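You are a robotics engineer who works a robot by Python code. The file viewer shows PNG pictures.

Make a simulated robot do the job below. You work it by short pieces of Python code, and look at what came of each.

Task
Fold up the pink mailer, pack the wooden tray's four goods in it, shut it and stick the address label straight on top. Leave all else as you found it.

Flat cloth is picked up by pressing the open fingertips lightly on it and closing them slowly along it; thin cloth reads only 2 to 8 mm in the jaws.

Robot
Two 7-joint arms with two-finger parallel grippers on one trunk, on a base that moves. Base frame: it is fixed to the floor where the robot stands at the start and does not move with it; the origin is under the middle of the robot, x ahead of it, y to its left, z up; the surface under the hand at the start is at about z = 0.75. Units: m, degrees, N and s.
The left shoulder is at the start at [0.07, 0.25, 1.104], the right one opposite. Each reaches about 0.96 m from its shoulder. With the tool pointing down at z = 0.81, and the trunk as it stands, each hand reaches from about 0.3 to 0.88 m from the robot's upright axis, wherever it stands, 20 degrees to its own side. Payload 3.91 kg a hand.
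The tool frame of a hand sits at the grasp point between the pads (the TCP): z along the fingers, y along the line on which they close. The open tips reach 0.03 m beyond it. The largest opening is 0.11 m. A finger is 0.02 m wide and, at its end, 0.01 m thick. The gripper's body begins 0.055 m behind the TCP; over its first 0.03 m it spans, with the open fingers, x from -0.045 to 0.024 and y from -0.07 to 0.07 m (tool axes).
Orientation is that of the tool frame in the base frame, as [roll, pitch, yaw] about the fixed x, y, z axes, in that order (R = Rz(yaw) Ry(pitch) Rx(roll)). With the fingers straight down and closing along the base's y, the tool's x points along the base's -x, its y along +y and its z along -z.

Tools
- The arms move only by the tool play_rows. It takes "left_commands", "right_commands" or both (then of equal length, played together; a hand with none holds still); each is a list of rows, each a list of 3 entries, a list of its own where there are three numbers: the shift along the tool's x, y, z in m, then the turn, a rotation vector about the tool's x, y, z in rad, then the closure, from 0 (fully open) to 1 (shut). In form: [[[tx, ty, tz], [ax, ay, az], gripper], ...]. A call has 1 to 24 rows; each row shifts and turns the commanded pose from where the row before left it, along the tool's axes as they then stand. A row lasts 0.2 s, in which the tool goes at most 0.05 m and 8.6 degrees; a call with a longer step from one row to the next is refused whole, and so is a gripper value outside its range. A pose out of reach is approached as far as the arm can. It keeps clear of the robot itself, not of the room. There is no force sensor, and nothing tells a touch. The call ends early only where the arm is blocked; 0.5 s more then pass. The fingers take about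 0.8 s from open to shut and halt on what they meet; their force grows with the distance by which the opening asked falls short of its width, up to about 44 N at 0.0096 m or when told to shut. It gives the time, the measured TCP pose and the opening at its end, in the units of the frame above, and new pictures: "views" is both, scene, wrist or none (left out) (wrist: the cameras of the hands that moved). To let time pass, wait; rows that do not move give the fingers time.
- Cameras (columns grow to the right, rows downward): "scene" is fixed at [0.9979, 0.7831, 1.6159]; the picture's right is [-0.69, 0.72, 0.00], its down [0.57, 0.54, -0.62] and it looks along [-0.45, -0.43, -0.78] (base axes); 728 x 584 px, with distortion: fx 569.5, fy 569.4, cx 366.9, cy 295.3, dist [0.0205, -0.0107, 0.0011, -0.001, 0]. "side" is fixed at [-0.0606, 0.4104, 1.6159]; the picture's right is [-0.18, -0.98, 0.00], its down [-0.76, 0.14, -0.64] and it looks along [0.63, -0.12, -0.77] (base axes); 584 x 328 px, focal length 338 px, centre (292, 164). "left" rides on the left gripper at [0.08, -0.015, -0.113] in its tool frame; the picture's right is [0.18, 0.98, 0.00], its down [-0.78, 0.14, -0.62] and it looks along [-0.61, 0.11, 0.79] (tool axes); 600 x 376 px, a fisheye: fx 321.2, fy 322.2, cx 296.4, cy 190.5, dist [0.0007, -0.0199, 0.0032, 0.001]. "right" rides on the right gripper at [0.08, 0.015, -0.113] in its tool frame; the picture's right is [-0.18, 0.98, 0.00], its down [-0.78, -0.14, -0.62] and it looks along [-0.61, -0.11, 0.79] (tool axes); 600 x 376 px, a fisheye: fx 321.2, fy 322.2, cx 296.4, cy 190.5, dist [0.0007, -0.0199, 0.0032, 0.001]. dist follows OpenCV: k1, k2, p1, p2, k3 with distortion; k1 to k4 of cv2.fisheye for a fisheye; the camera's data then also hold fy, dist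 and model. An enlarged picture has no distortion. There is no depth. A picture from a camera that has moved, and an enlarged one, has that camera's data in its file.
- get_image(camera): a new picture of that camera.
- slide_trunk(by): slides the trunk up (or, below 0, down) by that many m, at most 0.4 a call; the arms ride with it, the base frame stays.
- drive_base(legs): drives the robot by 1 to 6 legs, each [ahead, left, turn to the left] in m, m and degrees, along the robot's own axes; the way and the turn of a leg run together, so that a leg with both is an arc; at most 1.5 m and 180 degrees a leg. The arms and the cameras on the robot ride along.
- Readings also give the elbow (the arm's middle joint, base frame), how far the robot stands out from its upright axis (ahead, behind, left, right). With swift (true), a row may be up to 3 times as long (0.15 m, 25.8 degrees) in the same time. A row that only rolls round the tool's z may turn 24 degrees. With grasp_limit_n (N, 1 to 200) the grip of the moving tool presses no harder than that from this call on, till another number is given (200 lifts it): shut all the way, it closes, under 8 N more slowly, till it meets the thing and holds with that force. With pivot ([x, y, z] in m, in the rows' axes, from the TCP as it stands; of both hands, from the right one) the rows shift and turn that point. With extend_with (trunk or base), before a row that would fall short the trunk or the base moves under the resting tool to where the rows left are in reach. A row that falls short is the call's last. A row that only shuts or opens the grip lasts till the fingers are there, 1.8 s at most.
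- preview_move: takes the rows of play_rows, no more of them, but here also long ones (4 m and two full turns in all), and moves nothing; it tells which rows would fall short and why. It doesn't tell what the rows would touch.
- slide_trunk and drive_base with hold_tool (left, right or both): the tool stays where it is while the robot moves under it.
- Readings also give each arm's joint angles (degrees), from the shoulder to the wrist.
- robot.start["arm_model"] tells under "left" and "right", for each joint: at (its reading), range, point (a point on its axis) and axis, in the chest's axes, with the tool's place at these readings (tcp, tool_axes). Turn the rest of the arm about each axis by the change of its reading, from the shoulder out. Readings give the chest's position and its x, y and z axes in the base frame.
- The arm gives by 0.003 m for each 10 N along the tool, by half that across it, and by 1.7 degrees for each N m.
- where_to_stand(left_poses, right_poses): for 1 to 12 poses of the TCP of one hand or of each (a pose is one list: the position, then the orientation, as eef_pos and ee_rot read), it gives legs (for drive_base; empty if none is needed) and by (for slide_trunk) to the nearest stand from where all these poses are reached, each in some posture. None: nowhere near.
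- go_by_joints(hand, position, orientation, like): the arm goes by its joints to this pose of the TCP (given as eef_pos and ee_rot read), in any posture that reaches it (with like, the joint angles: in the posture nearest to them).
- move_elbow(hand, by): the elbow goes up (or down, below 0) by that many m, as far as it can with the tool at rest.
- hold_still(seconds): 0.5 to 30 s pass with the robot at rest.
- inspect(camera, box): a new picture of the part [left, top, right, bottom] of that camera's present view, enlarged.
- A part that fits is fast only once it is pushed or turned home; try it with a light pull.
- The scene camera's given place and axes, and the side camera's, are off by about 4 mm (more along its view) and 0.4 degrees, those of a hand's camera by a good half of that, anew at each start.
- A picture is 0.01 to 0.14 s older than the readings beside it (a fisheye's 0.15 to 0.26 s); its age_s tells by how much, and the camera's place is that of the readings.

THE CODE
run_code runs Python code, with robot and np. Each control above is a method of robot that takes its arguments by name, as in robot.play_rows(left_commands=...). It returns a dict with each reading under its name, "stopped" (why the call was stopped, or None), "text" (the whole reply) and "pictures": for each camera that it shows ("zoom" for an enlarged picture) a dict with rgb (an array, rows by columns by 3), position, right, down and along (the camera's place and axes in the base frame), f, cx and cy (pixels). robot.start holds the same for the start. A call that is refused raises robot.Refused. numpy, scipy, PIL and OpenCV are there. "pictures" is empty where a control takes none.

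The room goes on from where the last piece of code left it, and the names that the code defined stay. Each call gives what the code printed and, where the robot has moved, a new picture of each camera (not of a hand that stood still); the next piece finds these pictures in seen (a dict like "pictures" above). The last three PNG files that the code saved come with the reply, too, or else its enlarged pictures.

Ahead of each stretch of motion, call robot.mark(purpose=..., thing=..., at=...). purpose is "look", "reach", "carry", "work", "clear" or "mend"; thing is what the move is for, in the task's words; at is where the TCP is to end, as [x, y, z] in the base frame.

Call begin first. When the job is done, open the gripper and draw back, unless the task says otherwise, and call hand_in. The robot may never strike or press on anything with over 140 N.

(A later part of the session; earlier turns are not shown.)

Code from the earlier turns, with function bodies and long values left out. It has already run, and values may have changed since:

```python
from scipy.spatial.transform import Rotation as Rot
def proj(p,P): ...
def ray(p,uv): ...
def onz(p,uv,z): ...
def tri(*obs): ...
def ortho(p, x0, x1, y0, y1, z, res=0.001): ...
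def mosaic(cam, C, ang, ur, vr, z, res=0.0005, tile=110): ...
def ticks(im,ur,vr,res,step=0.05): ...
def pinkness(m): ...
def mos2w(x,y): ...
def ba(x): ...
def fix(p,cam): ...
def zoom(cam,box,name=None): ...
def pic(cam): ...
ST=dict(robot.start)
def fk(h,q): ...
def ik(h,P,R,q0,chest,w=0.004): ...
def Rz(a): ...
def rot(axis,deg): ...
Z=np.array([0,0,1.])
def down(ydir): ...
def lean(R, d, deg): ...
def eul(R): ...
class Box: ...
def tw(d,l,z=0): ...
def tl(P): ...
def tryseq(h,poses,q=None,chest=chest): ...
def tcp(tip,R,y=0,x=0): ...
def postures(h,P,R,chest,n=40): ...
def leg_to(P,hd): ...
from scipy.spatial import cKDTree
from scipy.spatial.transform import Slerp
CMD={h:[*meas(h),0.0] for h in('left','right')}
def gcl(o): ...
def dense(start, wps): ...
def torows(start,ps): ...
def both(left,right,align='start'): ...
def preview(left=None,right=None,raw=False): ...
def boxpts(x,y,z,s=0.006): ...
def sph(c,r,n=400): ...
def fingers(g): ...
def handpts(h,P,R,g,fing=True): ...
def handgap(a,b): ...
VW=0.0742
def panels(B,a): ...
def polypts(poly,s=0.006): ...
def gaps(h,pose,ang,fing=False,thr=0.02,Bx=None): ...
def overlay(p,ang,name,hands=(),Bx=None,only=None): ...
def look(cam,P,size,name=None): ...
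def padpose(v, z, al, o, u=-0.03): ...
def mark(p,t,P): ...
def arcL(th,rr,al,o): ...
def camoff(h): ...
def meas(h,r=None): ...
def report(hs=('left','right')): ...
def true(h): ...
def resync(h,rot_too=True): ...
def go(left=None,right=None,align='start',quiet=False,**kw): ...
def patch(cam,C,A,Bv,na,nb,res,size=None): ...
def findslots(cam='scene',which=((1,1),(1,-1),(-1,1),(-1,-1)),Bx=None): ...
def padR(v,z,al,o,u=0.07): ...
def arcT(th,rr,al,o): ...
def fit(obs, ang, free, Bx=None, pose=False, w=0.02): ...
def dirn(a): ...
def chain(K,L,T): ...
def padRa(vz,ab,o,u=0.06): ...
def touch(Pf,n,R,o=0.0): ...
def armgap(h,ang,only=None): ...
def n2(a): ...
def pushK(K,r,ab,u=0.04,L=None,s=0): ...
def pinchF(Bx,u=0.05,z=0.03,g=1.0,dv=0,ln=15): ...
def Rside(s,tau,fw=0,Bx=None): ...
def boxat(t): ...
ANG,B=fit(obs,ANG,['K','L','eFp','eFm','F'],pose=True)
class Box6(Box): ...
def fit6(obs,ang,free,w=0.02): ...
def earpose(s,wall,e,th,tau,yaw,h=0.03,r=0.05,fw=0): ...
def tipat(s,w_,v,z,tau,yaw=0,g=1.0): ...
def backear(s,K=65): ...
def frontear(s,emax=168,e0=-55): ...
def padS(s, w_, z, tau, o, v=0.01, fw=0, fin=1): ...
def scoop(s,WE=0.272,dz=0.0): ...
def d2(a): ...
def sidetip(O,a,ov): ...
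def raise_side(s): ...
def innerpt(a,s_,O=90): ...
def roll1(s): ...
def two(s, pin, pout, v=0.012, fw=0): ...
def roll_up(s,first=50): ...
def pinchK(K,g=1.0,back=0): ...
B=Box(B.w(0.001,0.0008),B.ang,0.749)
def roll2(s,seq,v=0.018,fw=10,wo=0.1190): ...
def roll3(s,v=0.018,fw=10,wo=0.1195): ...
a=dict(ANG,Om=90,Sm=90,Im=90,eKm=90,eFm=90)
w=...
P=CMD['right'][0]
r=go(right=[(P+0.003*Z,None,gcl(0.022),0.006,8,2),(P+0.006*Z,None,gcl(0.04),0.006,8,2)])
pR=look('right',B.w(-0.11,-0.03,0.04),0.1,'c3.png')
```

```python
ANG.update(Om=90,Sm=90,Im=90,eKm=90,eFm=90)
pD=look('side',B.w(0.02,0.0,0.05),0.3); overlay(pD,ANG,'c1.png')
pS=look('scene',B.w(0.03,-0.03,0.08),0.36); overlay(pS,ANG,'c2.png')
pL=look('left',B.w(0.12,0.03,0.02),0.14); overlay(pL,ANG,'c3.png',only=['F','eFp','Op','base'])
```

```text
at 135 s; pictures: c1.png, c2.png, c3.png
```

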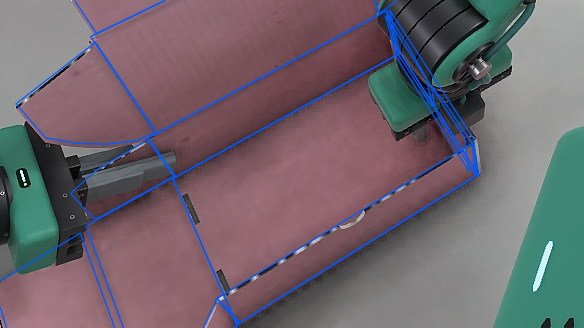

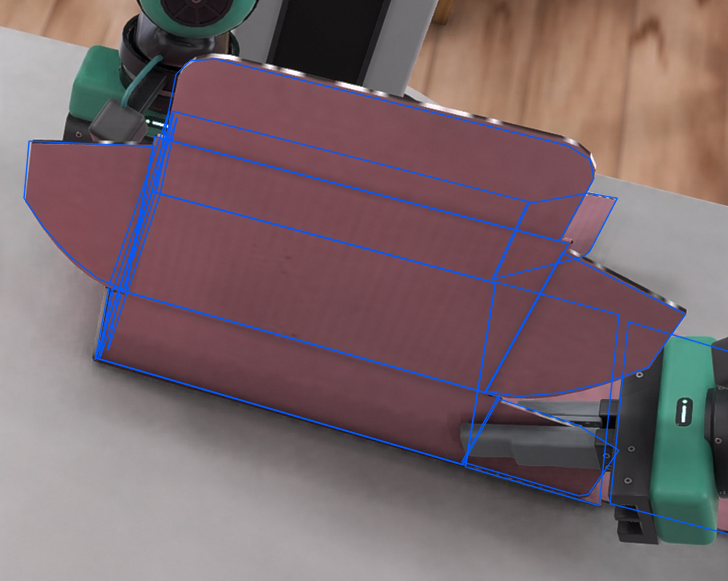

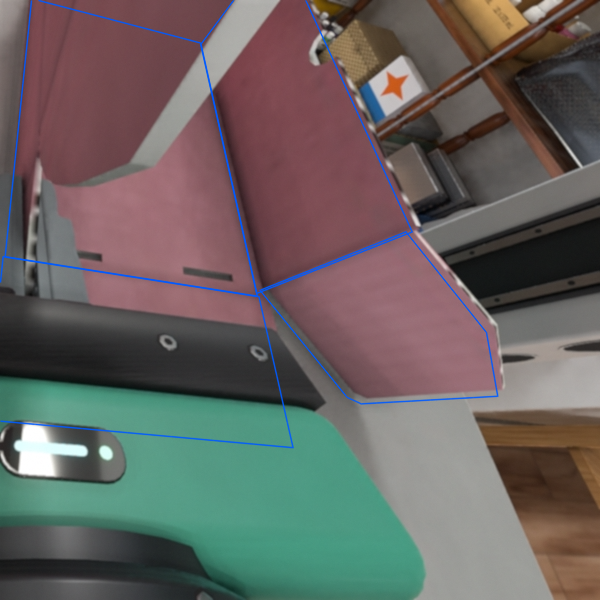

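```python
def Rup(s,tau,yaw=0):
    t=np.radians(tau); o=s*B.U; z=-(np.cos(t)*o+np.sin(t)*Z); x=-np.sin(t)*o+np.cos(t)*Z
    return rot(Z,s*yaw)@np.stack([x,np.cross(z,x),z],1)
def earK(e,K=88,h=0.04,r=0.05):
    t=np.radians(K); ee=np.radians(e); a_=-np.cos(t)*B.V+np.sin(t)*Z; m=np.sin(t)*B.V+np.cos(t)*Z
    d=B.U*np.cos(ee)+m*np.sin(ee); n=-B.U*np.sin(ee)+m*np.cos(ee); return B.w(0.112,-VW,0.001)+h*a_+r*d-0.0015*n,n
def rearpad(e,o,tau,yaw=0): R=Rup(1,tau,yaw); return (tcp(earK(e)[0],R,-o/2),R,gcl(o))
def closedK(e,tau,yaw,h=0.036): R=Rup(1,tau,yaw); P,n=earK(e,h=h); return (touch(P,n,R),R,1.0)
Pl,Rl,_=CMD['left']
seq=[(0,(Pl+0.004*B.V,Rl,gcl(0.016),0.02)),(0,(Pl+0.008*B.V-0.03*Rl[:,2],Rl,gcl(0.025),0.03)),(0,(*rearpad(-3,.035,28),0.03))]+[(e,(*rearpad(e,.036,30),0.025)) for e in(28,55,80)]+[(102,(*rearpad(102,.034,31,3),0.025)),(122,(*closedK(122,34,12),0.02,8,2)),(145,(*closedK(145,38,24),0.025)),(166,(*closedK(166,42,34),0.012)),(166,(*closedK(166,42,34),0.012,8,3)),(130,(*closedK(130,42,28),0.035)),(95,(*closedK(95,42,20),0.035)),(83,(*closedK(60,42,12),0.035))]
for e,p in seq: print(e,gaps('left',p,dict(ANG,eKp=e),False,0.015),gaps('left',p,dict(ANG,eKp=e),True,0.005),round(handgap(p,CMD['right']),3))
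wl1=[p for e,p in seq]
Ra=closedK(60,42,12)[1]; Rb=tipat(1,0.16,0.138,0.05,55,15)[1]; sl=Slerp([0,1],Rot.from_matrix([Ra,Rb]))
wl2=[(tcp(B.w(w_,v,z),sl(t).as_matrix()),sl(t).as_matrix(),1.0) for w_,v,z,t in[(0.185,0.02,0.06,0.3),(0.205,0.09,0.07,0.62),(0.195,0.135,0.068,0.87),(0.16,0.14,0.05,1)]]
print([gaps('left',p,dict(ANG,eKp=83),True,0.008) for p in dense(wl1[-1][:3],wl2)])
wl3=frontear(1,168)
print([round(handgap(p,CMD['right']),3) for p in wl3],[gaps('left',p,dict(ANG,eKp=83,eFp=90),False,0.012) for p in wl3])
preview(left=wl1+wl2+wl3)
```

```text
0 {'eKp': 5, 'Dp': 9} {'K': 4, 'eKp': 4} 0.166
0 {} {'eKp': 4} 0.184
0 {} {'eKp': 4} 0.212
28 {} {'eKp': 1} 0.204
55 {} {'eKp': 1} 0.188
80 {} {'eKp': 0} 0.169
102 {'Dp': 14} {'eKp': 1} 0.148
122 {'Dp': 14} {'eKp': 2} 0.143
145 {'Dp': 3} {'eKp': 1, 'Dp': 3} 0.129
166 {'Dp': 1} {'eKp': 1, 'Dp': 1} 0.107
166 {'Dp': 1} {'eKp': 1, 'Dp': 1} 0.107
130 {'F': 11, 'eFp': 11, 'Dp': 13} {'eKp': 1} 0.137
95 {} {'eKp': 1} 0.166
83 {} {} 0.195
[{}, {}, {}, {}, {}, {}, {}, {}, {}, {}, {}, {}, {}]
[np.float64(0.175), np.float64(0.188), np.float64(0.197), np.float64(0.196), np.float64(0.185), np.float64(0.165), np.float64(0.142), np.float64(0.119), np.float64(0.1), np.float64(0.09), np.float64(0.09), np.float64(0.107), np.float64(0.138), np.float64(0.171)] [{}, {}, {}, {}, {}, {}, {}, {}, {}, {}, {}, {}, {}, {}]
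left 54 rows: every row is in reach
at 135 s; pictures: scene, side
```

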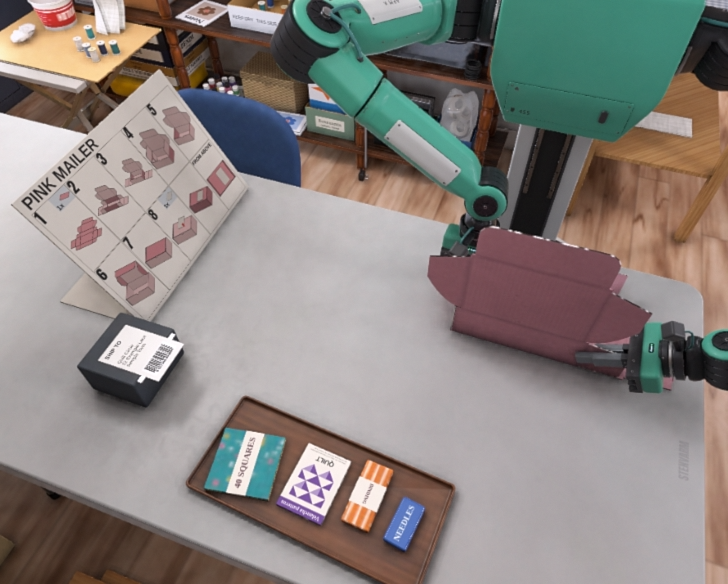

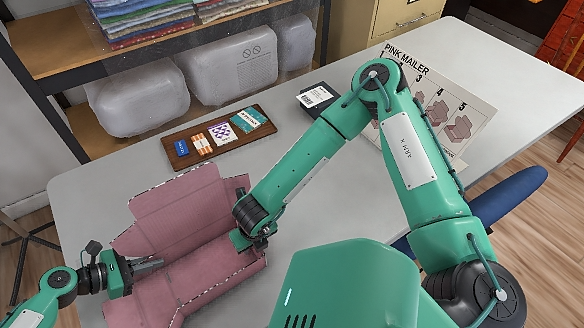

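```python
def closedK(e,tau,yaw,ro,h=0.036):
    R=Rup(1,tau,yaw)@Rot.from_euler('z',ro,degrees=True).as_matrix(); P,n=earK(e,h=h); return (touch(P,n,R),R,1.0)
assert closedK(100,40,0,90)[1][:,0]@B.V>0.9
seq=seq[:7]+[(122,(*closedK(122,34,12,6),0.02,8,2)),(145,(*closedK(145,38,24,20),0.025)),(166,(*closedK(166,42,35,34),0.012)),(166,(*closedK(166,42,35,34),0.012,8,3)),(130,(*closedK(130,44,27,42),0.035)),(95,(*closedK(95,46,20,50),0.035)),(83,(*closedK(60,48,15,57),0.035))]
bad=0
for e,p in seq[7:]: g=gaps('left',p,dict(ANG,eKp=e),False,0.015); print(e,g); bad+=any(v<4 for v in g.values())
wl1=[p for e,p in seq]
Ra=wl1[-1][1]; sl=Slerp([0,1],Rot.from_matrix([Ra,Rb]))
wl2=[(tcp(B.w(w_,v,z),sl(t).as_matrix()),sl(t).as_matrix(),1.0) for w_,v,z,t in[(0.19,0.02,0.06,0.3),(0.205,0.09,0.07,0.62),(0.195,0.135,0.068,0.87),(0.16,0.14,0.05,1)]]
print([gaps('left',p,dict(ANG,eKp=83),True,0.008) for p in dense(wl1[-1][:3],wl2)])
assert not bad
mark('reach','pink mailer right wall',CMD['right'][0])
go(right=[(*padS(-1,0.1155,0.0155,90,.002,.012,10),0.01),(*padS(-1,0.1155,0.0135,90,.002,.012,10),0.01)],grasp_limit_n=30)
mark('work','pink mailer back ear',wl1[9][0])
go(left=wl1+wl2[:1]); report(['right'])
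a=dict(ANG,eKp=83)
pD=look('side',B.w(0.02,0.0,0.05),0.3); overlay(pD,a,'c1.png')
pL=look('left',B.w(0.0,0.0,0.02),0.2,'c3.png')
```

```text
122 {'Dp': 7}
145 {'Dp': 3}
166 {'L': 5, 'Dp': 1}
166 {'L': 5, 'Dp': 1}
130 {'Dp': 7}
95 {'Dp': 10}
83 {'Dp': 5}
[{}, {}, {}, {}, {}, {}, {}]
Traceback (most recent call last):
  File "code69", line 12, in <module>
    assert not bad
           ^^^^^^^
AssertionError
at 135 s; pictures: none, as the robot has not moved
```

```python
pn=panels(B,ANG); TREE=cKDTree(np.vstack([polypts(pn[k],0.005) for k in('L','Dp','K','F','eFp','Op','Ip','T')]))
def clr(p,h='left'): return TREE.query(handpts(h,*p[:3],fing=False))[0].min()
for e in(122,145,166):
    res=sorted([(-round(min(clr(closedK(e,t,y,ro)),0.016),3),y+abs(t-38),t,y,ro) for t in(30,38,46,54) for y in(10,20,30,40,50) for ro in(0,20,40)])[:5]; print(e,res)
```

```text
122 [(-0.016, 18, 30, 10, 0), (-0.016, 28, 30, 20, 0), (-0.016, 28, 30, 20, 20), (-0.016, 28, 30, 20, 40), (np.float64(-0.015), 20, 38, 20, 0)]
145 [(-0.016, 66, 54, 50, 0), (np.float64(-0.011), 28, 30, 20, 0), (np.float64(-0.011), 38, 30, 30, 40), (np.float64(-0.011), 58, 46, 50, 0), (np.float64(-0.01), 30, 38, 30, 20)]
166 [(np.float64(-0.014), 58, 46, 50, 0), (np.float64(-0.009), 58, 46, 50, 40), (np.float64(-0.007), 38, 30, 30, 0), (np.float64(-0.007), 40, 38, 40, 20), (np.float64(-0.006), 40, 38, 40, 0)]
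at 135 s; pictures: none, as the robot has not moved
```

```python
best=None
for t1,y1 in[(32,14),(34,18)]:
  for t2,y2 in[(34,28),(38,34),(42,38)]:
    for t3,y3 in[(44,46),(46,50),(48,52)]:
      c=[(*closedK(122,t1,y1,0),0.02,8.3,2),(*closedK(145,t2,y2,0),0.025),(*closedK(166,t3,y3,0),0.012)]
      m=min(clr(p) for p in dense(seq[6][1][:3],c))
      if best is None or m>best[0]: best=(m,c,(t1,y1,t2,y2,t3,y3))
print(best[0],best[2])
ret=[(*closedK(130,50,42,12),0.035),(*closedK(95,50,30,26),0.035),(*closedK(60,50,22,38),0.035)]
wl1=[p for e,p in seq[:7]]+best[1]+[(*best[1][-1][:3],0.01,8,3)]+ret
print([round(clr(p)*1000) for p in dense(CMD['left'],wl1)])
Ra=wl1[-1][1]; sl=Slerp([0,1],Rot.from_matrix([Ra,Rb]))
wl2=[(tcp(B.w(w_,v,z),sl(t).as_matrix()),sl(t).as_matrix(),1.0) for w_,v,z,t in[(0.19,0.02,0.06,0.3),(0.205,0.09,0.07,0.62),(0.195,0.135,0.068,0.87),(0.16,0.14,0.05,1)]]
print([gaps('left',p,dict(ANG,eKp=83),True,0.008) for p in dense(wl1[-1][:3],wl2)])
assert min(clr(p) for p in dense(CMD['left'],wl1))>0.0035
mark('reach','pink mailer right wall',CMD['right'][0])
go(right=[(*padS(-1,0.1155,0.0155,90,.002,.012,10),0.01),(*padS(-1,0.1155,0.0135,90,.002,.012,10),0.01)],grasp_limit_n=30)
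mark('work','pink mailer back ear',wl1[9][0])
go(left=wl1+wl2[:1]); report(['right'])
a=dict(ANG,eKp=83)
pD=look('side',B.w(0.02,0.0,0.05),0.3); overlay(pD,a,'c1.png')
pL=look('left',B.w(0.0,0.0,0.02),0.2,'c3.png')
```

```text
0.00577160827780954 (32, 14, 34, 28, 44, 46)
[9, 22, 35, 44, 41, 43, 45, 46, 29, 14, 16, 18, 15, 11, 6, 8, 10, 10, 10, 10, 10, 3, 11, 15, 14, 9, 5, 2]
[{}, {}, {}, {}, {}, {}, {}, {}, {}]
Traceback (most recent call last):
  File "code71", line 16, in <module>
    assert min(clr(p) for p in dense(CMD['left'],wl1))>0.0035
           ^^^^^^^^^^^^^^^^^^^^^^^^^^^^^^^^^^^^^^^^^^^^^^^^^^
AssertionError
at 135 s; pictures: none, as the robot has not moved
```

```python
ret=[(*closedK(145,36,31,0),0.035),(*closedK(118,33,20,0),0.035),(*closedK(90,33,18,8),0.035),(*closedK(60,33,18,18),0.035)]
wl1=[p for e,p in seq[:7]]+best[1]+[(*best[1][-1][:3],0.01,8,3)]+ret
Ra=wl1[-1][1]; sl=Slerp([0,1],Rot.from_matrix([Ra,Rb]))
wl2=[(tcp(B.w(w_,v,z),sl(t).as_matrix()),sl(t).as_matrix(),1.0) for w_,v,z,t in[(0.19,0.025,0.06,0.3),(0.205,0.09,0.07,0.62),(0.195,0.135,0.068,0.87),(0.16,0.14,0.05,1)]]
cl=[round(clr(p)*1000) for p in dense(CMD['left'],wl1+wl2)]; print(cl)
assert min(cl)>=4
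mark('reach','pink mailer right wall',CMD['right'][0])
go(right=[(*padS(-1,0.1155,0.0155,90,.002,.012,10),0.01),(*padS(-1,0.1155,0.0135,90,.002,.012,10),0.01)],grasp_limit_n=30)
mark('work','pink mailer back ear',wl1[9][0])
go(left=wl1+wl2[:1]); report(['right'])
a=dict(ANG,eKp=83)
pD=look('side',B.w(0.02,0.0,0.05),0.3); overlay(pD,a,'c1.png')
pL=look('left',B.w(0.0,0.0,0.02),0.2,'c3.png')
```

```text
[9, 22, 35, 44, 41, 43, 45, 46, 29, 14, 16, 18, 15, 11, 6, 8, 10, 10, 10, 10, 8, 4, 7, 15, 25, 29, 34, 38, 38, 48, 56, 69, 80, 92, 106, 112, 113, 112, 94, 78]
right tip(box) [-115.6   11.3   15.6] err [-1.1 -0.7  2.1] read-cam [0.9 0.4 0. ] rot err [ 0.   0.  -0.2] open 0.0086 q [ 104.   24. -127.  119. -105.   58.   98.]
left tip(box) [187.9  25.1  60.8] err [-2.2  0.1  0.9] read-cam [-0.8  1.   0.1] rot err [-0.1 -0.2 -0.2] open 0.0 q [  5.  40.  -3. 121.  84. -82.  97.]
right tip(box) [-116.4   11.3   15.3] err [-1.9 -0.7  1.8] read-cam [ 0.7  0.7 -0.3] rot err [-0.1  0.  -0.1] open 0.0086 q [ 105.   24. -127.  119. -105.   58.   98.]
at 145 s; pictures: scene, right, left, side, c1.png, c3.png
```

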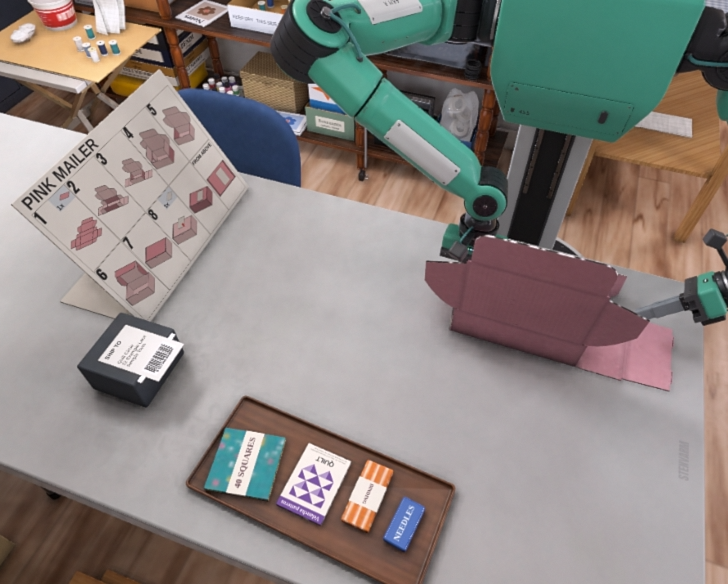

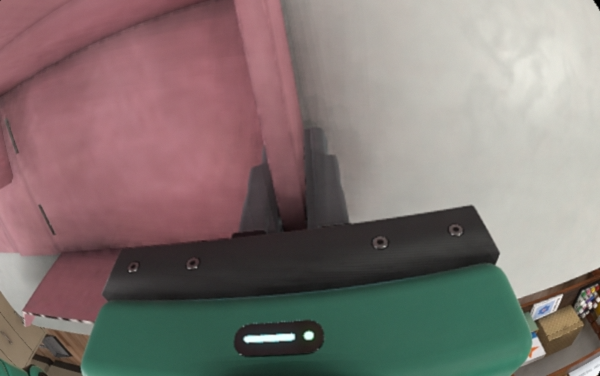

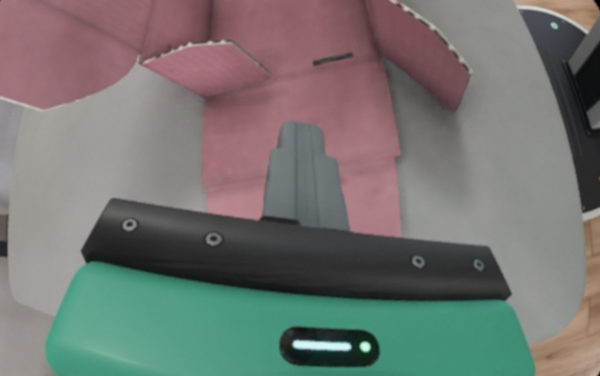

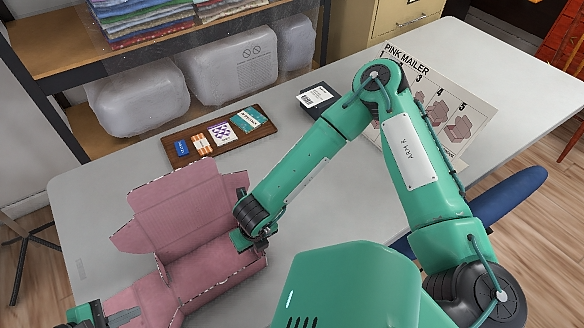

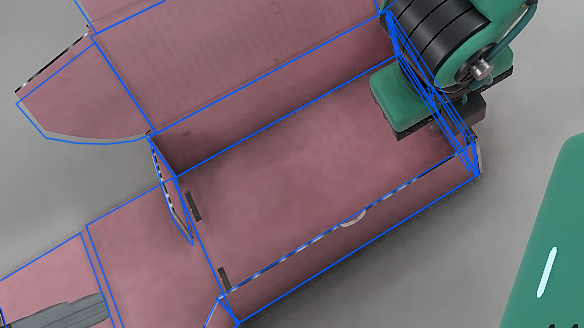

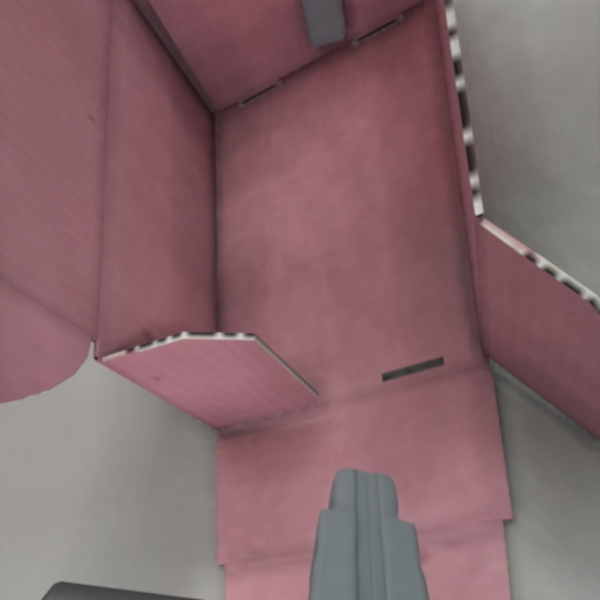

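```python
look('left',B.w(-0.11,0.04,0.003),0.045,'c1.png'); look('left',B.w(-0.11,-0.04,0.003),0.045,'c2.png')
print(tl(np.array(ST['left_elbow'])))
ANG['eKp']=85
wl3=frontear(1,168)+[tipat(1,0.2,0.015,0.045,68,0,gcl(0.03)),(*padS(1,0.275,0.025,82,.065),0.035),(*padS(1,0.280,0.008,86,.07,0.004),0.015)]
preview(left=wl2[1:]+wl3)
```

```text
Traceback (most recent call last):
  File "code73", line 2, in <module>
    look('left',B.w(-0.11,0.04,0.003),0.045,'c1.png'); look('left',B.w(-0.11,-0.04,0.003),0.045,'c2.png')
    ~~~~^^^^^^^^^^^^^^^^^^^^^^^^^^^^^^^^^^^^^^^^^^^^^
  File "code13", line 103, in look
    return zoom(cam,[max(0,uv[0]-s*a),max(0,uv[1]-s),min(w,uv[0]+s*a),min(h,uv[1]+s)],name)
  File "code9", line 9, in zoom
    r=robot.inspect(camera=cam,box=[int(b) for b in box]); p=fix(r['pictures']['zoom'],cam)
Refused: -65 is not a number from 0 to 376
at 145 s; pictures: none, as the robot has not moved
```

```python
print(tl(np.array(ST['left_elbow'])))
ANG['eKp']=85
wl3=frontear(1,168)+[tipat(1,0.2,0.015,0.045,68,0,gcl(0.03)),(*padS(1,0.275,0.025,82,.065),0.035),(*padS(1,0.280,0.008,86,.07,0.004),0.015)]
preview(left=wl2[1:]+wl3)
chest=(np.array(ST['chest position']),np.array(ST['chest axes']).T)
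q=tryseq('left',[p[:2] for p in dense(CMD['left'],wl2[1:]+wl3)[::3]],chest=chest)
```

```text
[-0.1761  0.846   0.7989]
left 33 rows: every row is in reach
left [  4.  46.  -5. 123.  87. -78.  90.] err 0.0000 0.0 elbow [-0.19  0.88  0.83]
left [ -3.  56.  -4. 133.  86. -76.  75.] err 0.0000 0.0 elbow [-0.22  0.92  0.88]
left [ -2.  59. -11. 140.  77. -74.  68.] err 0.0000 0.0 elbow [-0.21  0.93  0.89]
left [  9.  51. -26. 139.  66. -77.  70.] err 0.0000 0.0 elbow [-0.17  0.9   0.85]
left [ 18.  53. -29. 128.  76. -78.  56.] err 0.0000 0.0 elbow [-0.13  0.91  0.87]
left [ 35.  45. -43. 117.  78. -84.  49.] err 0.0000 0.0 elbow [-0.05  0.86  0.87]
left [ 41.  42. -52. 120.  78. -82.  52.] err 0.0000 0.0 elbow [-0.02  0.85  0.88]
left [ 44.  44. -56. 120.  79. -79.  53.] err 0.0000 0.0 elbow [-0.01  0.86  0.9 ]
left [ 45.  50. -56. 117.  82. -75.  51.] err 0.0000 0.0 elbow [-0.03  0.88  0.92]
left [ 46.  58. -56. 120.  84. -75.  52.] err 0.0000 0.0 elbow [-0.06  0.92  0.96]
left [ 56.  60. -66. 117.  77. -85.  53.] err 0.0000 0.0 elbow [-0.04  0.93  0.99]
at 145 s; pictures: scene, side
```

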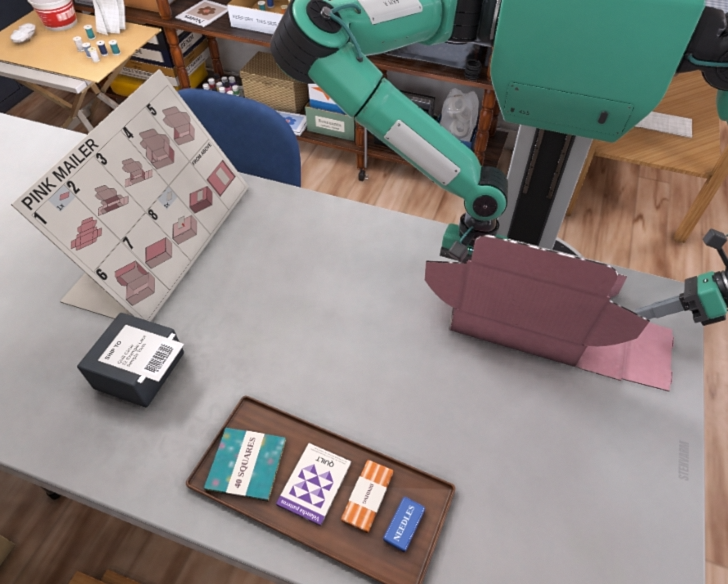

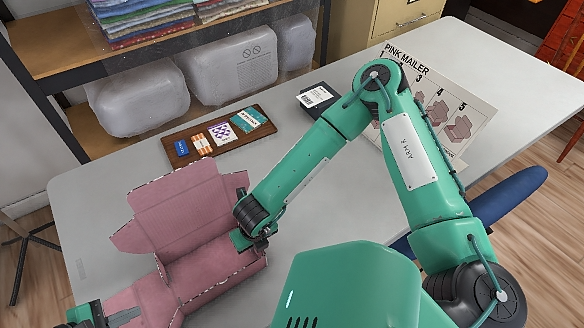

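```python
mark('work','pink mailer front ear',wl3[9][0])
go(left=wl2[1:]+wl3[:-2])
mark('reach','pink mailer side flap',wl3[-1][0])
go(left=wl3[-2:]); report(['right']); print(tl(np.array(ST['left_elbow'])))
ANG['eFp']=85
pD=look('side',B.w(0.05,0.0,0.05),0.3); overlay(pD,ANG,'c1.png')
overlay(look('left',B.w(0.272,0.0,0.0),0.06),ANG,'c2.png',('left',))
overlay(look('left',B.w(0.15,0.0,0.03),0.16),ANG,'c3.png',only=['eFp','eKp','Op'])
```

```text
left tip(box) [197.8  13.5  46.3] err [-2.2 -1.6  1.3] read-cam [-0.4  0.1  0.6] rot err [ 0.   0.3 -0.3] open 0.0301 q [  28.   44.  -27.  118.   74. -100.   48.]
left tip(box) [243.    3.2  10.5] err [-2.2 -0.9  0. ] read-cam [-0.7  0.3 -0.1] rot err [-0.1  0.3 -0.2] open 0.0705 q [  36.   48.  -41.  116.   63. -104.   49.]
right tip(box) [-116.2   11.3   15.3] err [-1.7 -0.7  1.8] read-cam [ 0.7  0.6 -0.3] rot err [-0.1  0.  -0.1] open 0.0086 q [ 105.   24. -127.  119. -105.   58.   98.]
[-0.0512  0.878   0.8846]
at 153 s; pictures: scene, left, side, c1.png, c2.png, c3.png
```

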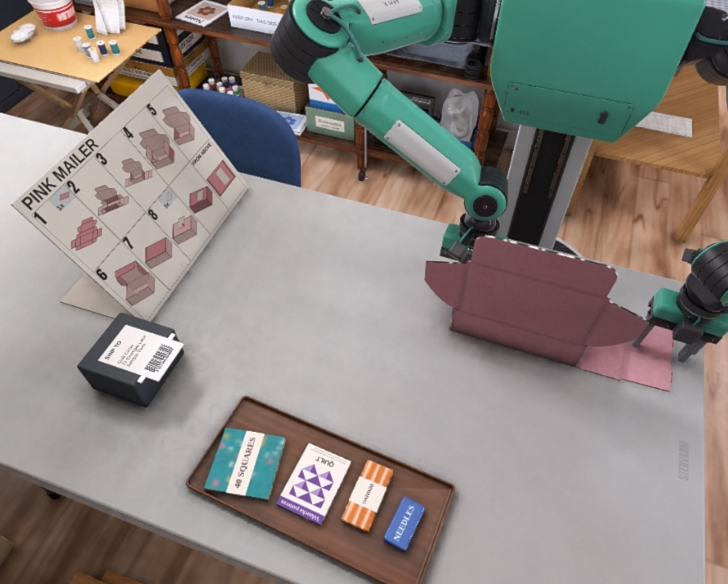

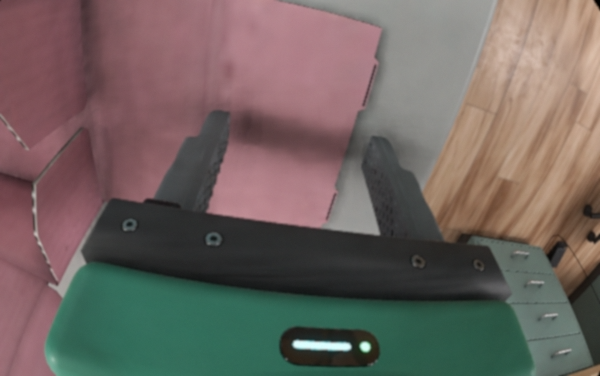

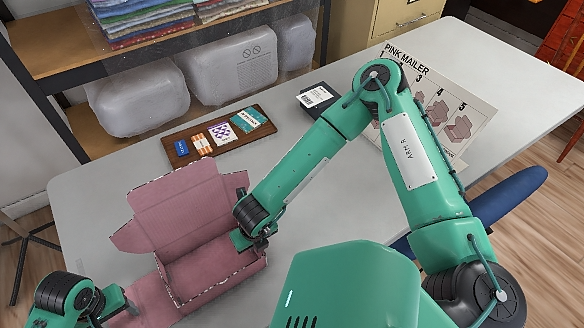

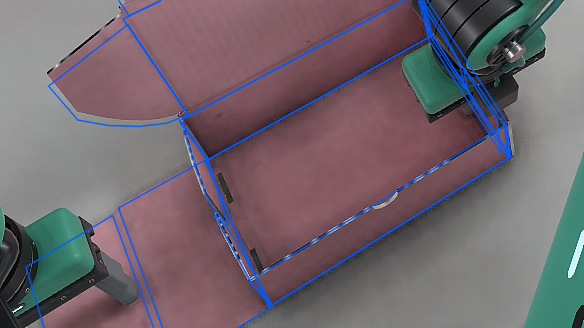

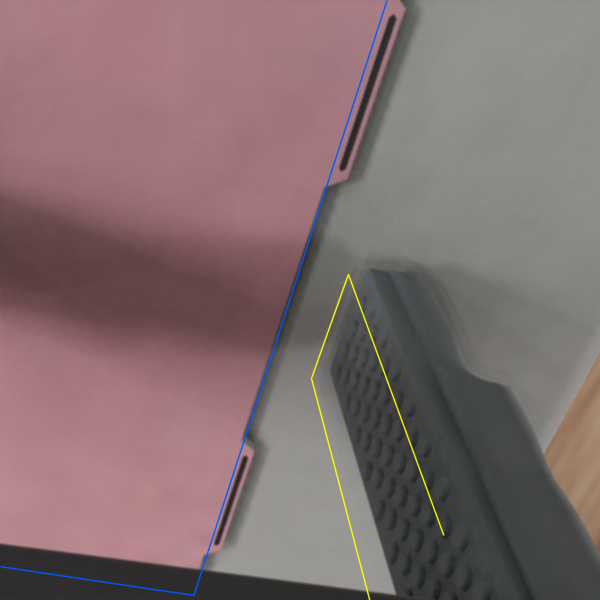

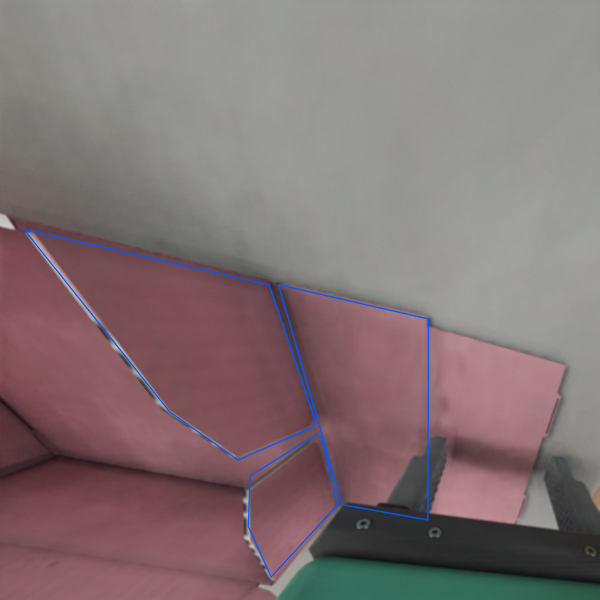

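```python
def scoopL():
    return [(*padS(1,0.279,-0.003,86,.07,0.004),0.005)]+[(*padS(1,0.272-a/1000,z/1000,t,.07,0.004),0.004) for a,z,t in [(-3,-3,86),(0.5,-3,86),(2.5,-2.2,86),(4,0,85),(5.2,3,81),(6.5,7,75),(8,11.5,69),(9.5,16.5,63)]]
mark('work','pink mailer side flap',scoopL()[-1][0])
go(left=scoopL()); report(['right'])
look('left',B.w(0.25,0.0,0.015),0.1,'c2.png')
```

```text
left tip(box) [234.1   2.8  32.7] err [ 2.4 -1.2  0.5] read-cam [-0.6  0.1  0.4] rot err [-0.9  0.1 -0.3] open 0.0711 q [ 27.  52. -28. 114.  81. -90.  40.]
right tip(box) [-117.    11.3   15.6] err [-2.4 -0.7  2.1] read-cam [-0.2 -0.1 -0.1] rot err [-0.3  0.  -0.1] open 0.0086 q [ 105.   24. -127.  119. -105.   58.   98.]
at 157 s; pictures: scene, left, side, c2.png
```

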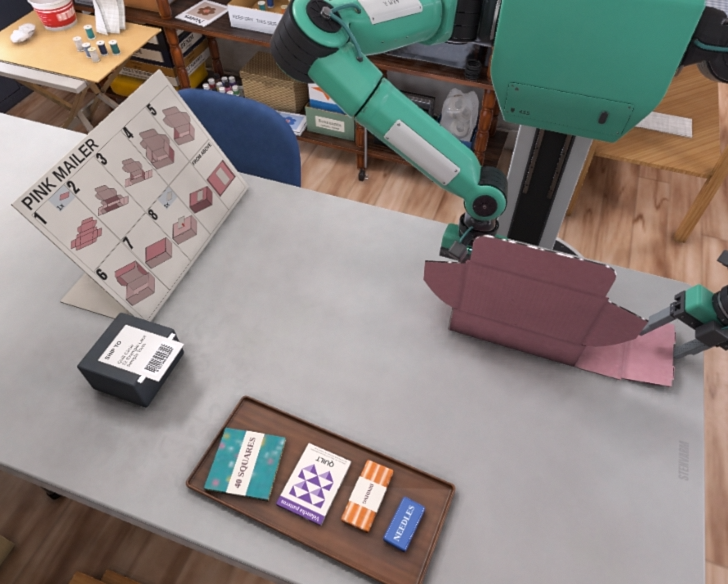

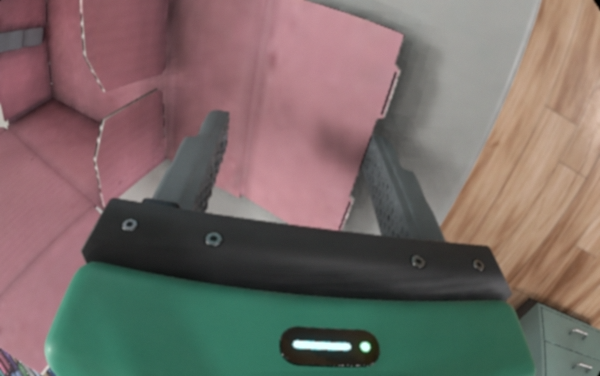

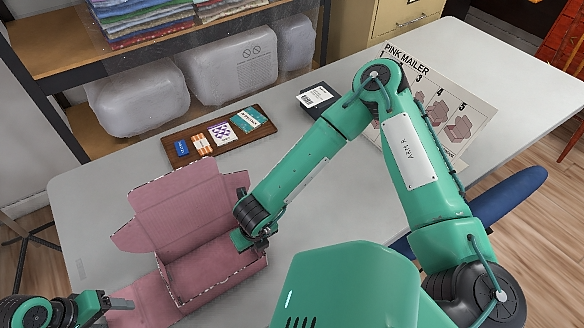

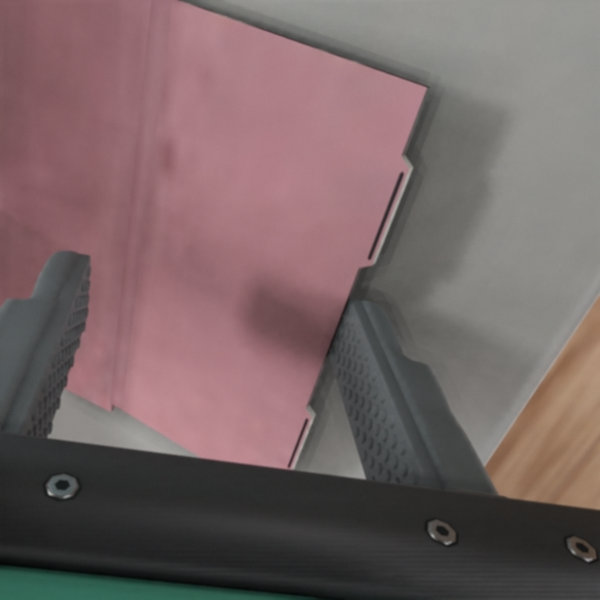

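```python
s=1
w=raise_side(1)+[(*padS(s,*innerpt(120,.049,88),33,.045,.012),0.02),(*padS(s,*innerpt(137,.047,89),36,.042,.012),0.02),
   (*padS(s,*innerpt(139,.047,89),38,.008,.012),0.012,8,3),(*padS(s,*(innerpt(141,.056)+0.001*d2(51)),55,.008,.012,fin=-1),0.02),(*padS(s,*(innerpt(142,.056)+0.001*d2(52)),56,.072,.012,fin=-1),0.012,8,3),
   (*two(s,innerpt(147,.057),(0.1205,.064)),0.012,6)]
for p in w[-6:]:
    R=p[1]; o=0.11*(1-p[2]); print(B.l(p[0]+R@[0,o/2,.03])[[0,2]].round(3),B.l(p[0]+R@[0,-o/2,.03])[[0,2]].round(3),round(handgap(p,CMD['right']),3),gaps('left',p,dict(ANG,Op=90,Sp=25,Ip=25),False,0.015))
preview(left=w)
mark('work','pink mailer side wall',w[-1][0])
go(left=w); report(['right']); print(tl(np.array(ST['left_elbow'])))
a=dict(ANG,Op=90,Sp=28,Ip=29,eKp=90,eFp=90)
pD=look('side',B.w(0.08,0.0,0.06),0.22); overlay(pD,a,'c1.png',only=['Op','Ip','K','F'])
overlay(look('left',B.w(0.1,0.02,0.07),0.14),a,'c3.png',only=['Op','Ip','F'])
overlay(look('right',B.w(0.1,0.0,0.05),0.1),a,'c2.png',only=['Op','Ip','F','eFp','eKp'])
```

```text
[0.094 0.127] [0.07  0.165] 0.111 {}
[0.082 0.117] [0.057 0.151] 0.098 {}
[0.08  0.116] [0.075 0.122] 0.114 {}
[0.078 0.116] [0.071 0.121] 0.108 {}
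[0.13 0.08] [0.071 0.12 ] 0.107 {}
[0.121 0.064] [0.066 0.116] 0.103 {}
left 27 rows: every row is in reach
left tip(box) [91.8 12.7 89.2] err [-1.5  0.6 -0.8] read-cam [-0.5  0.1  0.4] rot err [ 0.1  0.2 -0. ] open 0.0747 q [ 31.  41. -32. 119.  85. -82.  52.]
right tip(box) [-115.3   12.1   15.2] err [-0.8  0.1  1.7] read-cam [0.3 0.8 0.2] rot err [-0.   0.  -0.1] open 0.0086 q [ 105.   24. -127.  119. -105.   58.   98.]
[-0.0515  0.8471  0.8493]
at 163 s; pictures: scene, left, side, c1.png, c3.png, c2.png
```

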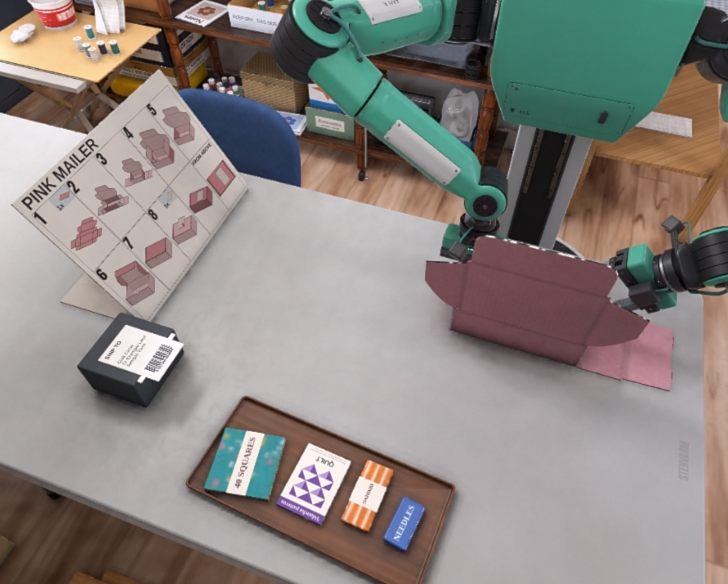

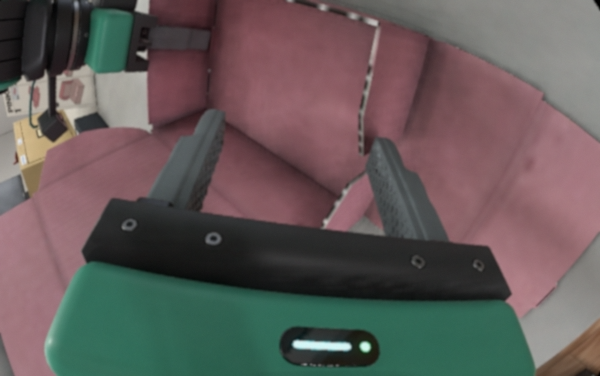

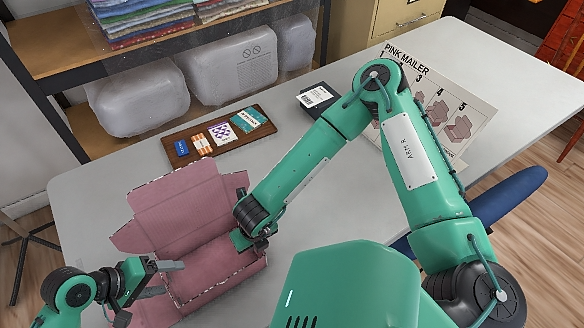

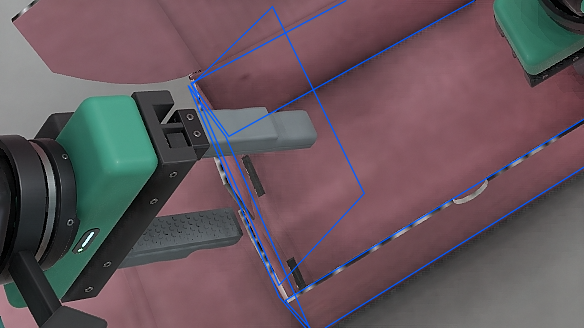

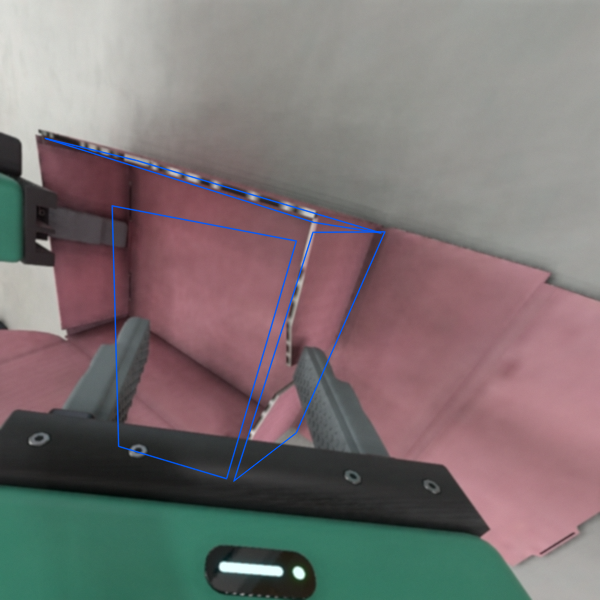

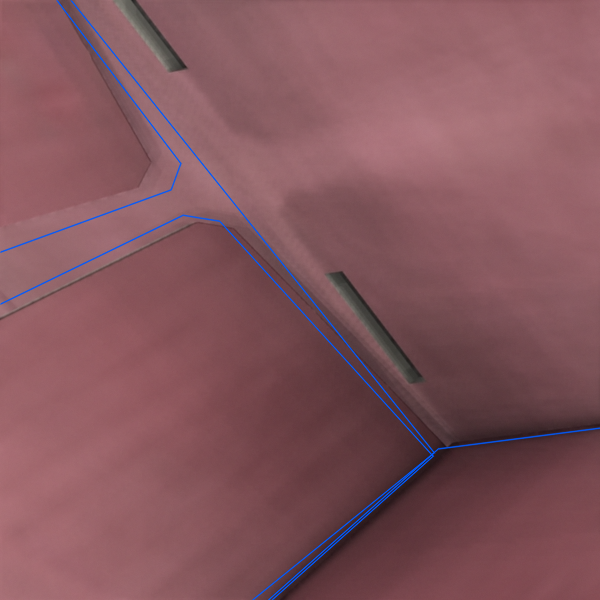

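```python
mark('mend','pink mailer side flap',padS(1,0.28,0.0,86,.07)[0])
go(left=[(*padS(1,0.175,0.075,55,.07),0.035),(*padS(1,0.265,0.035,78,.07,0.002),0.04),(*padS(1,0.281,0.009,86,.07,0.002),0.016),(*padS(1,0.280,-0.004,86,.07,0.002),0.005)])
overlay(look('left',B.w(0.272,0.0,0.0),0.05),ANG,'c1.png',('left',))
w=[(*padS(1,0.272-a/1000,z/1000,t,.07,0.002),0.004,5) for a,z,t in [(-3,-4,86),(0.5,-4,86),(3.5,-3.5,86),(5.5,-2,85),(6.5,0.5,82),(7.5,3.5,76),(8.5,7,69),(9.5,11,62),(10.5,15,56)]]
mark('work','pink mailer side flap',w[-1][0])
go(left=w); report(['right'])
look('left',B.w(0.262,0.0,0.015),0.05,'c2.png')
look('scene',B.w(0.25,0.0,0.015),0.12,'c3.png')
```

```text
left tip(box) [245.1   1.7   3. ] err [-0.3 -0.4  4.6] read-cam [-0.3  0.5  0.4] rot err [-0.6  0.1 -0.1] open 0.0701 q [  38.   50.  -46.  115.   64. -100.   50.]
left tip(box) [235.8   0.6  35.5] err [ 2.8 -1.4  1.2] read-cam [-0.7  0.7  0.8] rot err [-1.1  0.1 -0.5] open 0.0712 q [ 27.  56. -30. 112.  89. -82.  37.]
right tip(box) [-117.    11.3   14.5] err [-2.3 -0.6  1. ] read-cam [0.1 1.  0. ] rot err [-0.4  0.1 -0. ] open 0.0086 q [ 105.   24. -127.  119. -105.   58.   98.]
at 169 s; pictures: scene, left, side, c1.png, c2.png, c3.png
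```

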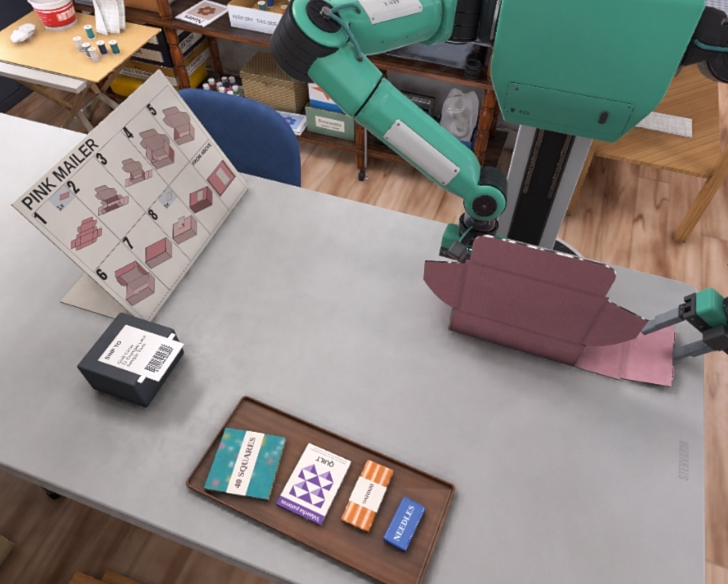

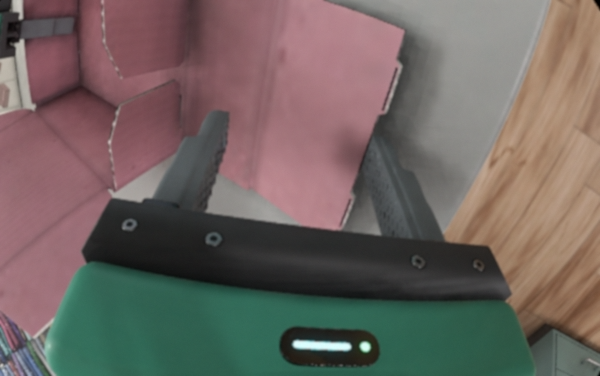

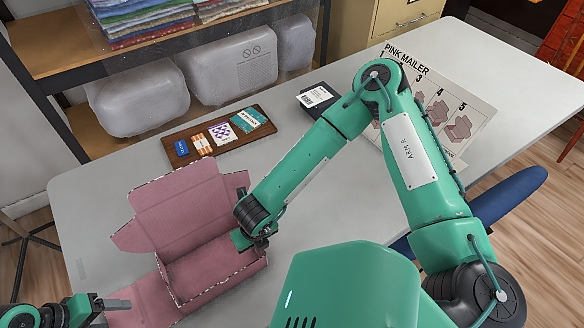

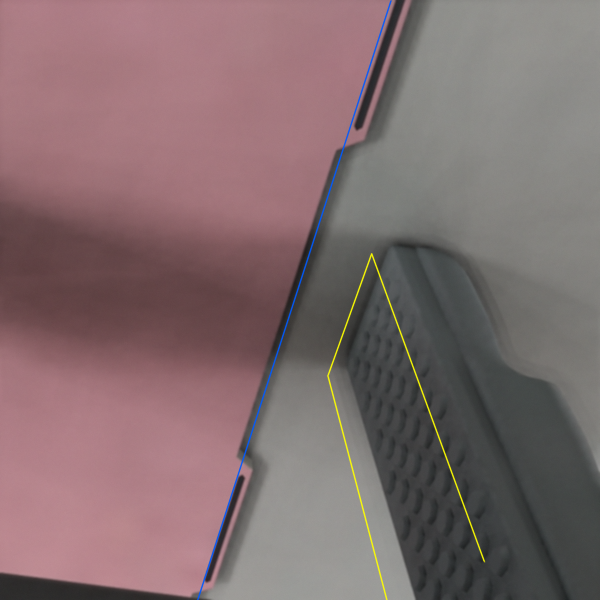

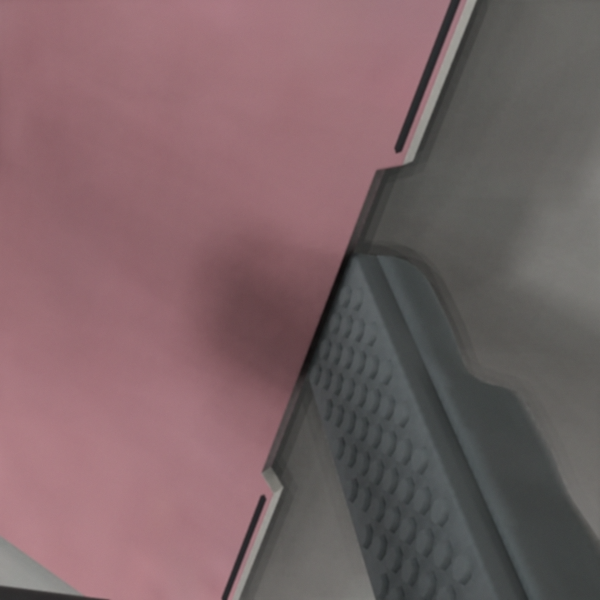

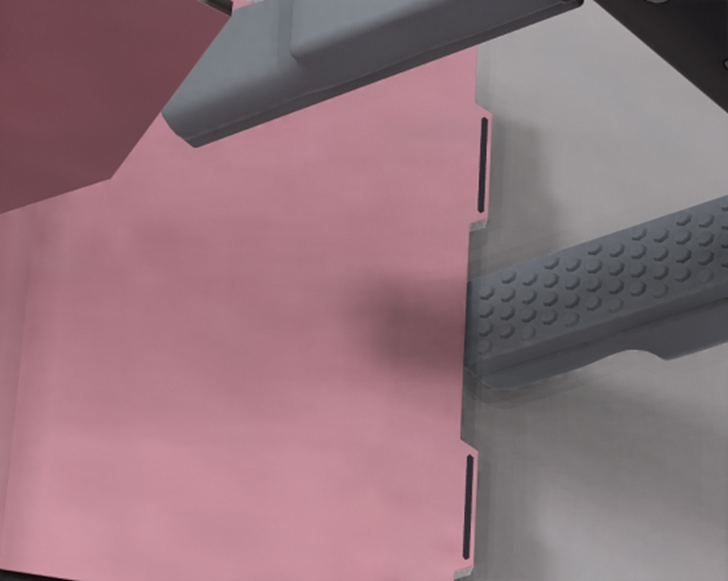

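```python
PR0=[CMD['right'][0].copy(),CMD['right'][1].copy(),CMD['right'][2]]
def tiltR(deg,dz=0.0):
    Rt=rot(B.V,-deg); c=B.w(-0.119,0,0); return (c+Rt@(PR0[0]-c)+dz*Z,Rt@PR0[1],PR0[2])
mark('mend','pink mailer side flap',padS(1,0.258,0.012,56,.07,0.002)[0])
go(right=[(*tiltR(5.5,0.001),0.01,1.4)],left=[(*padS(1,0.270,0.015,56,.07,0.002),0.005),(*padS(1,0.276,0.010,56,.07,0.002),0.004),(*padS(1,0.276,0.010,56,.07,0.002),0.004),(*padS(1,0.260,0.011,56,.07,0.002),0.006)])
look('left',B.w(0.262,0.0,0.025),0.07,'c2.png')
look('scene',B.w(0.25,0.0,0.025),0.12,'c3.png')
```

```text
left tip(box) [229.9   1.6  31. ] err [-1.1 -0.5  0.4] read-cam [-1.   0.2  0.9] rot err [-0.1  0.2 -0.4] open 0.0707 q [ 26.  55. -30. 112.  89. -82.  36.]
right tip(box) [-116.    12.3   16.1] err [0.1 0.3 1.3] read-cam [-0.5  0.4 -0.2] rot err [-0.5 -0.1 -0.1] open 0.0086 q [ 104.   28. -126.  121. -107.   54.   98.]
at 171 s; pictures: scene, right, left, side, c2.png, c3.png
```

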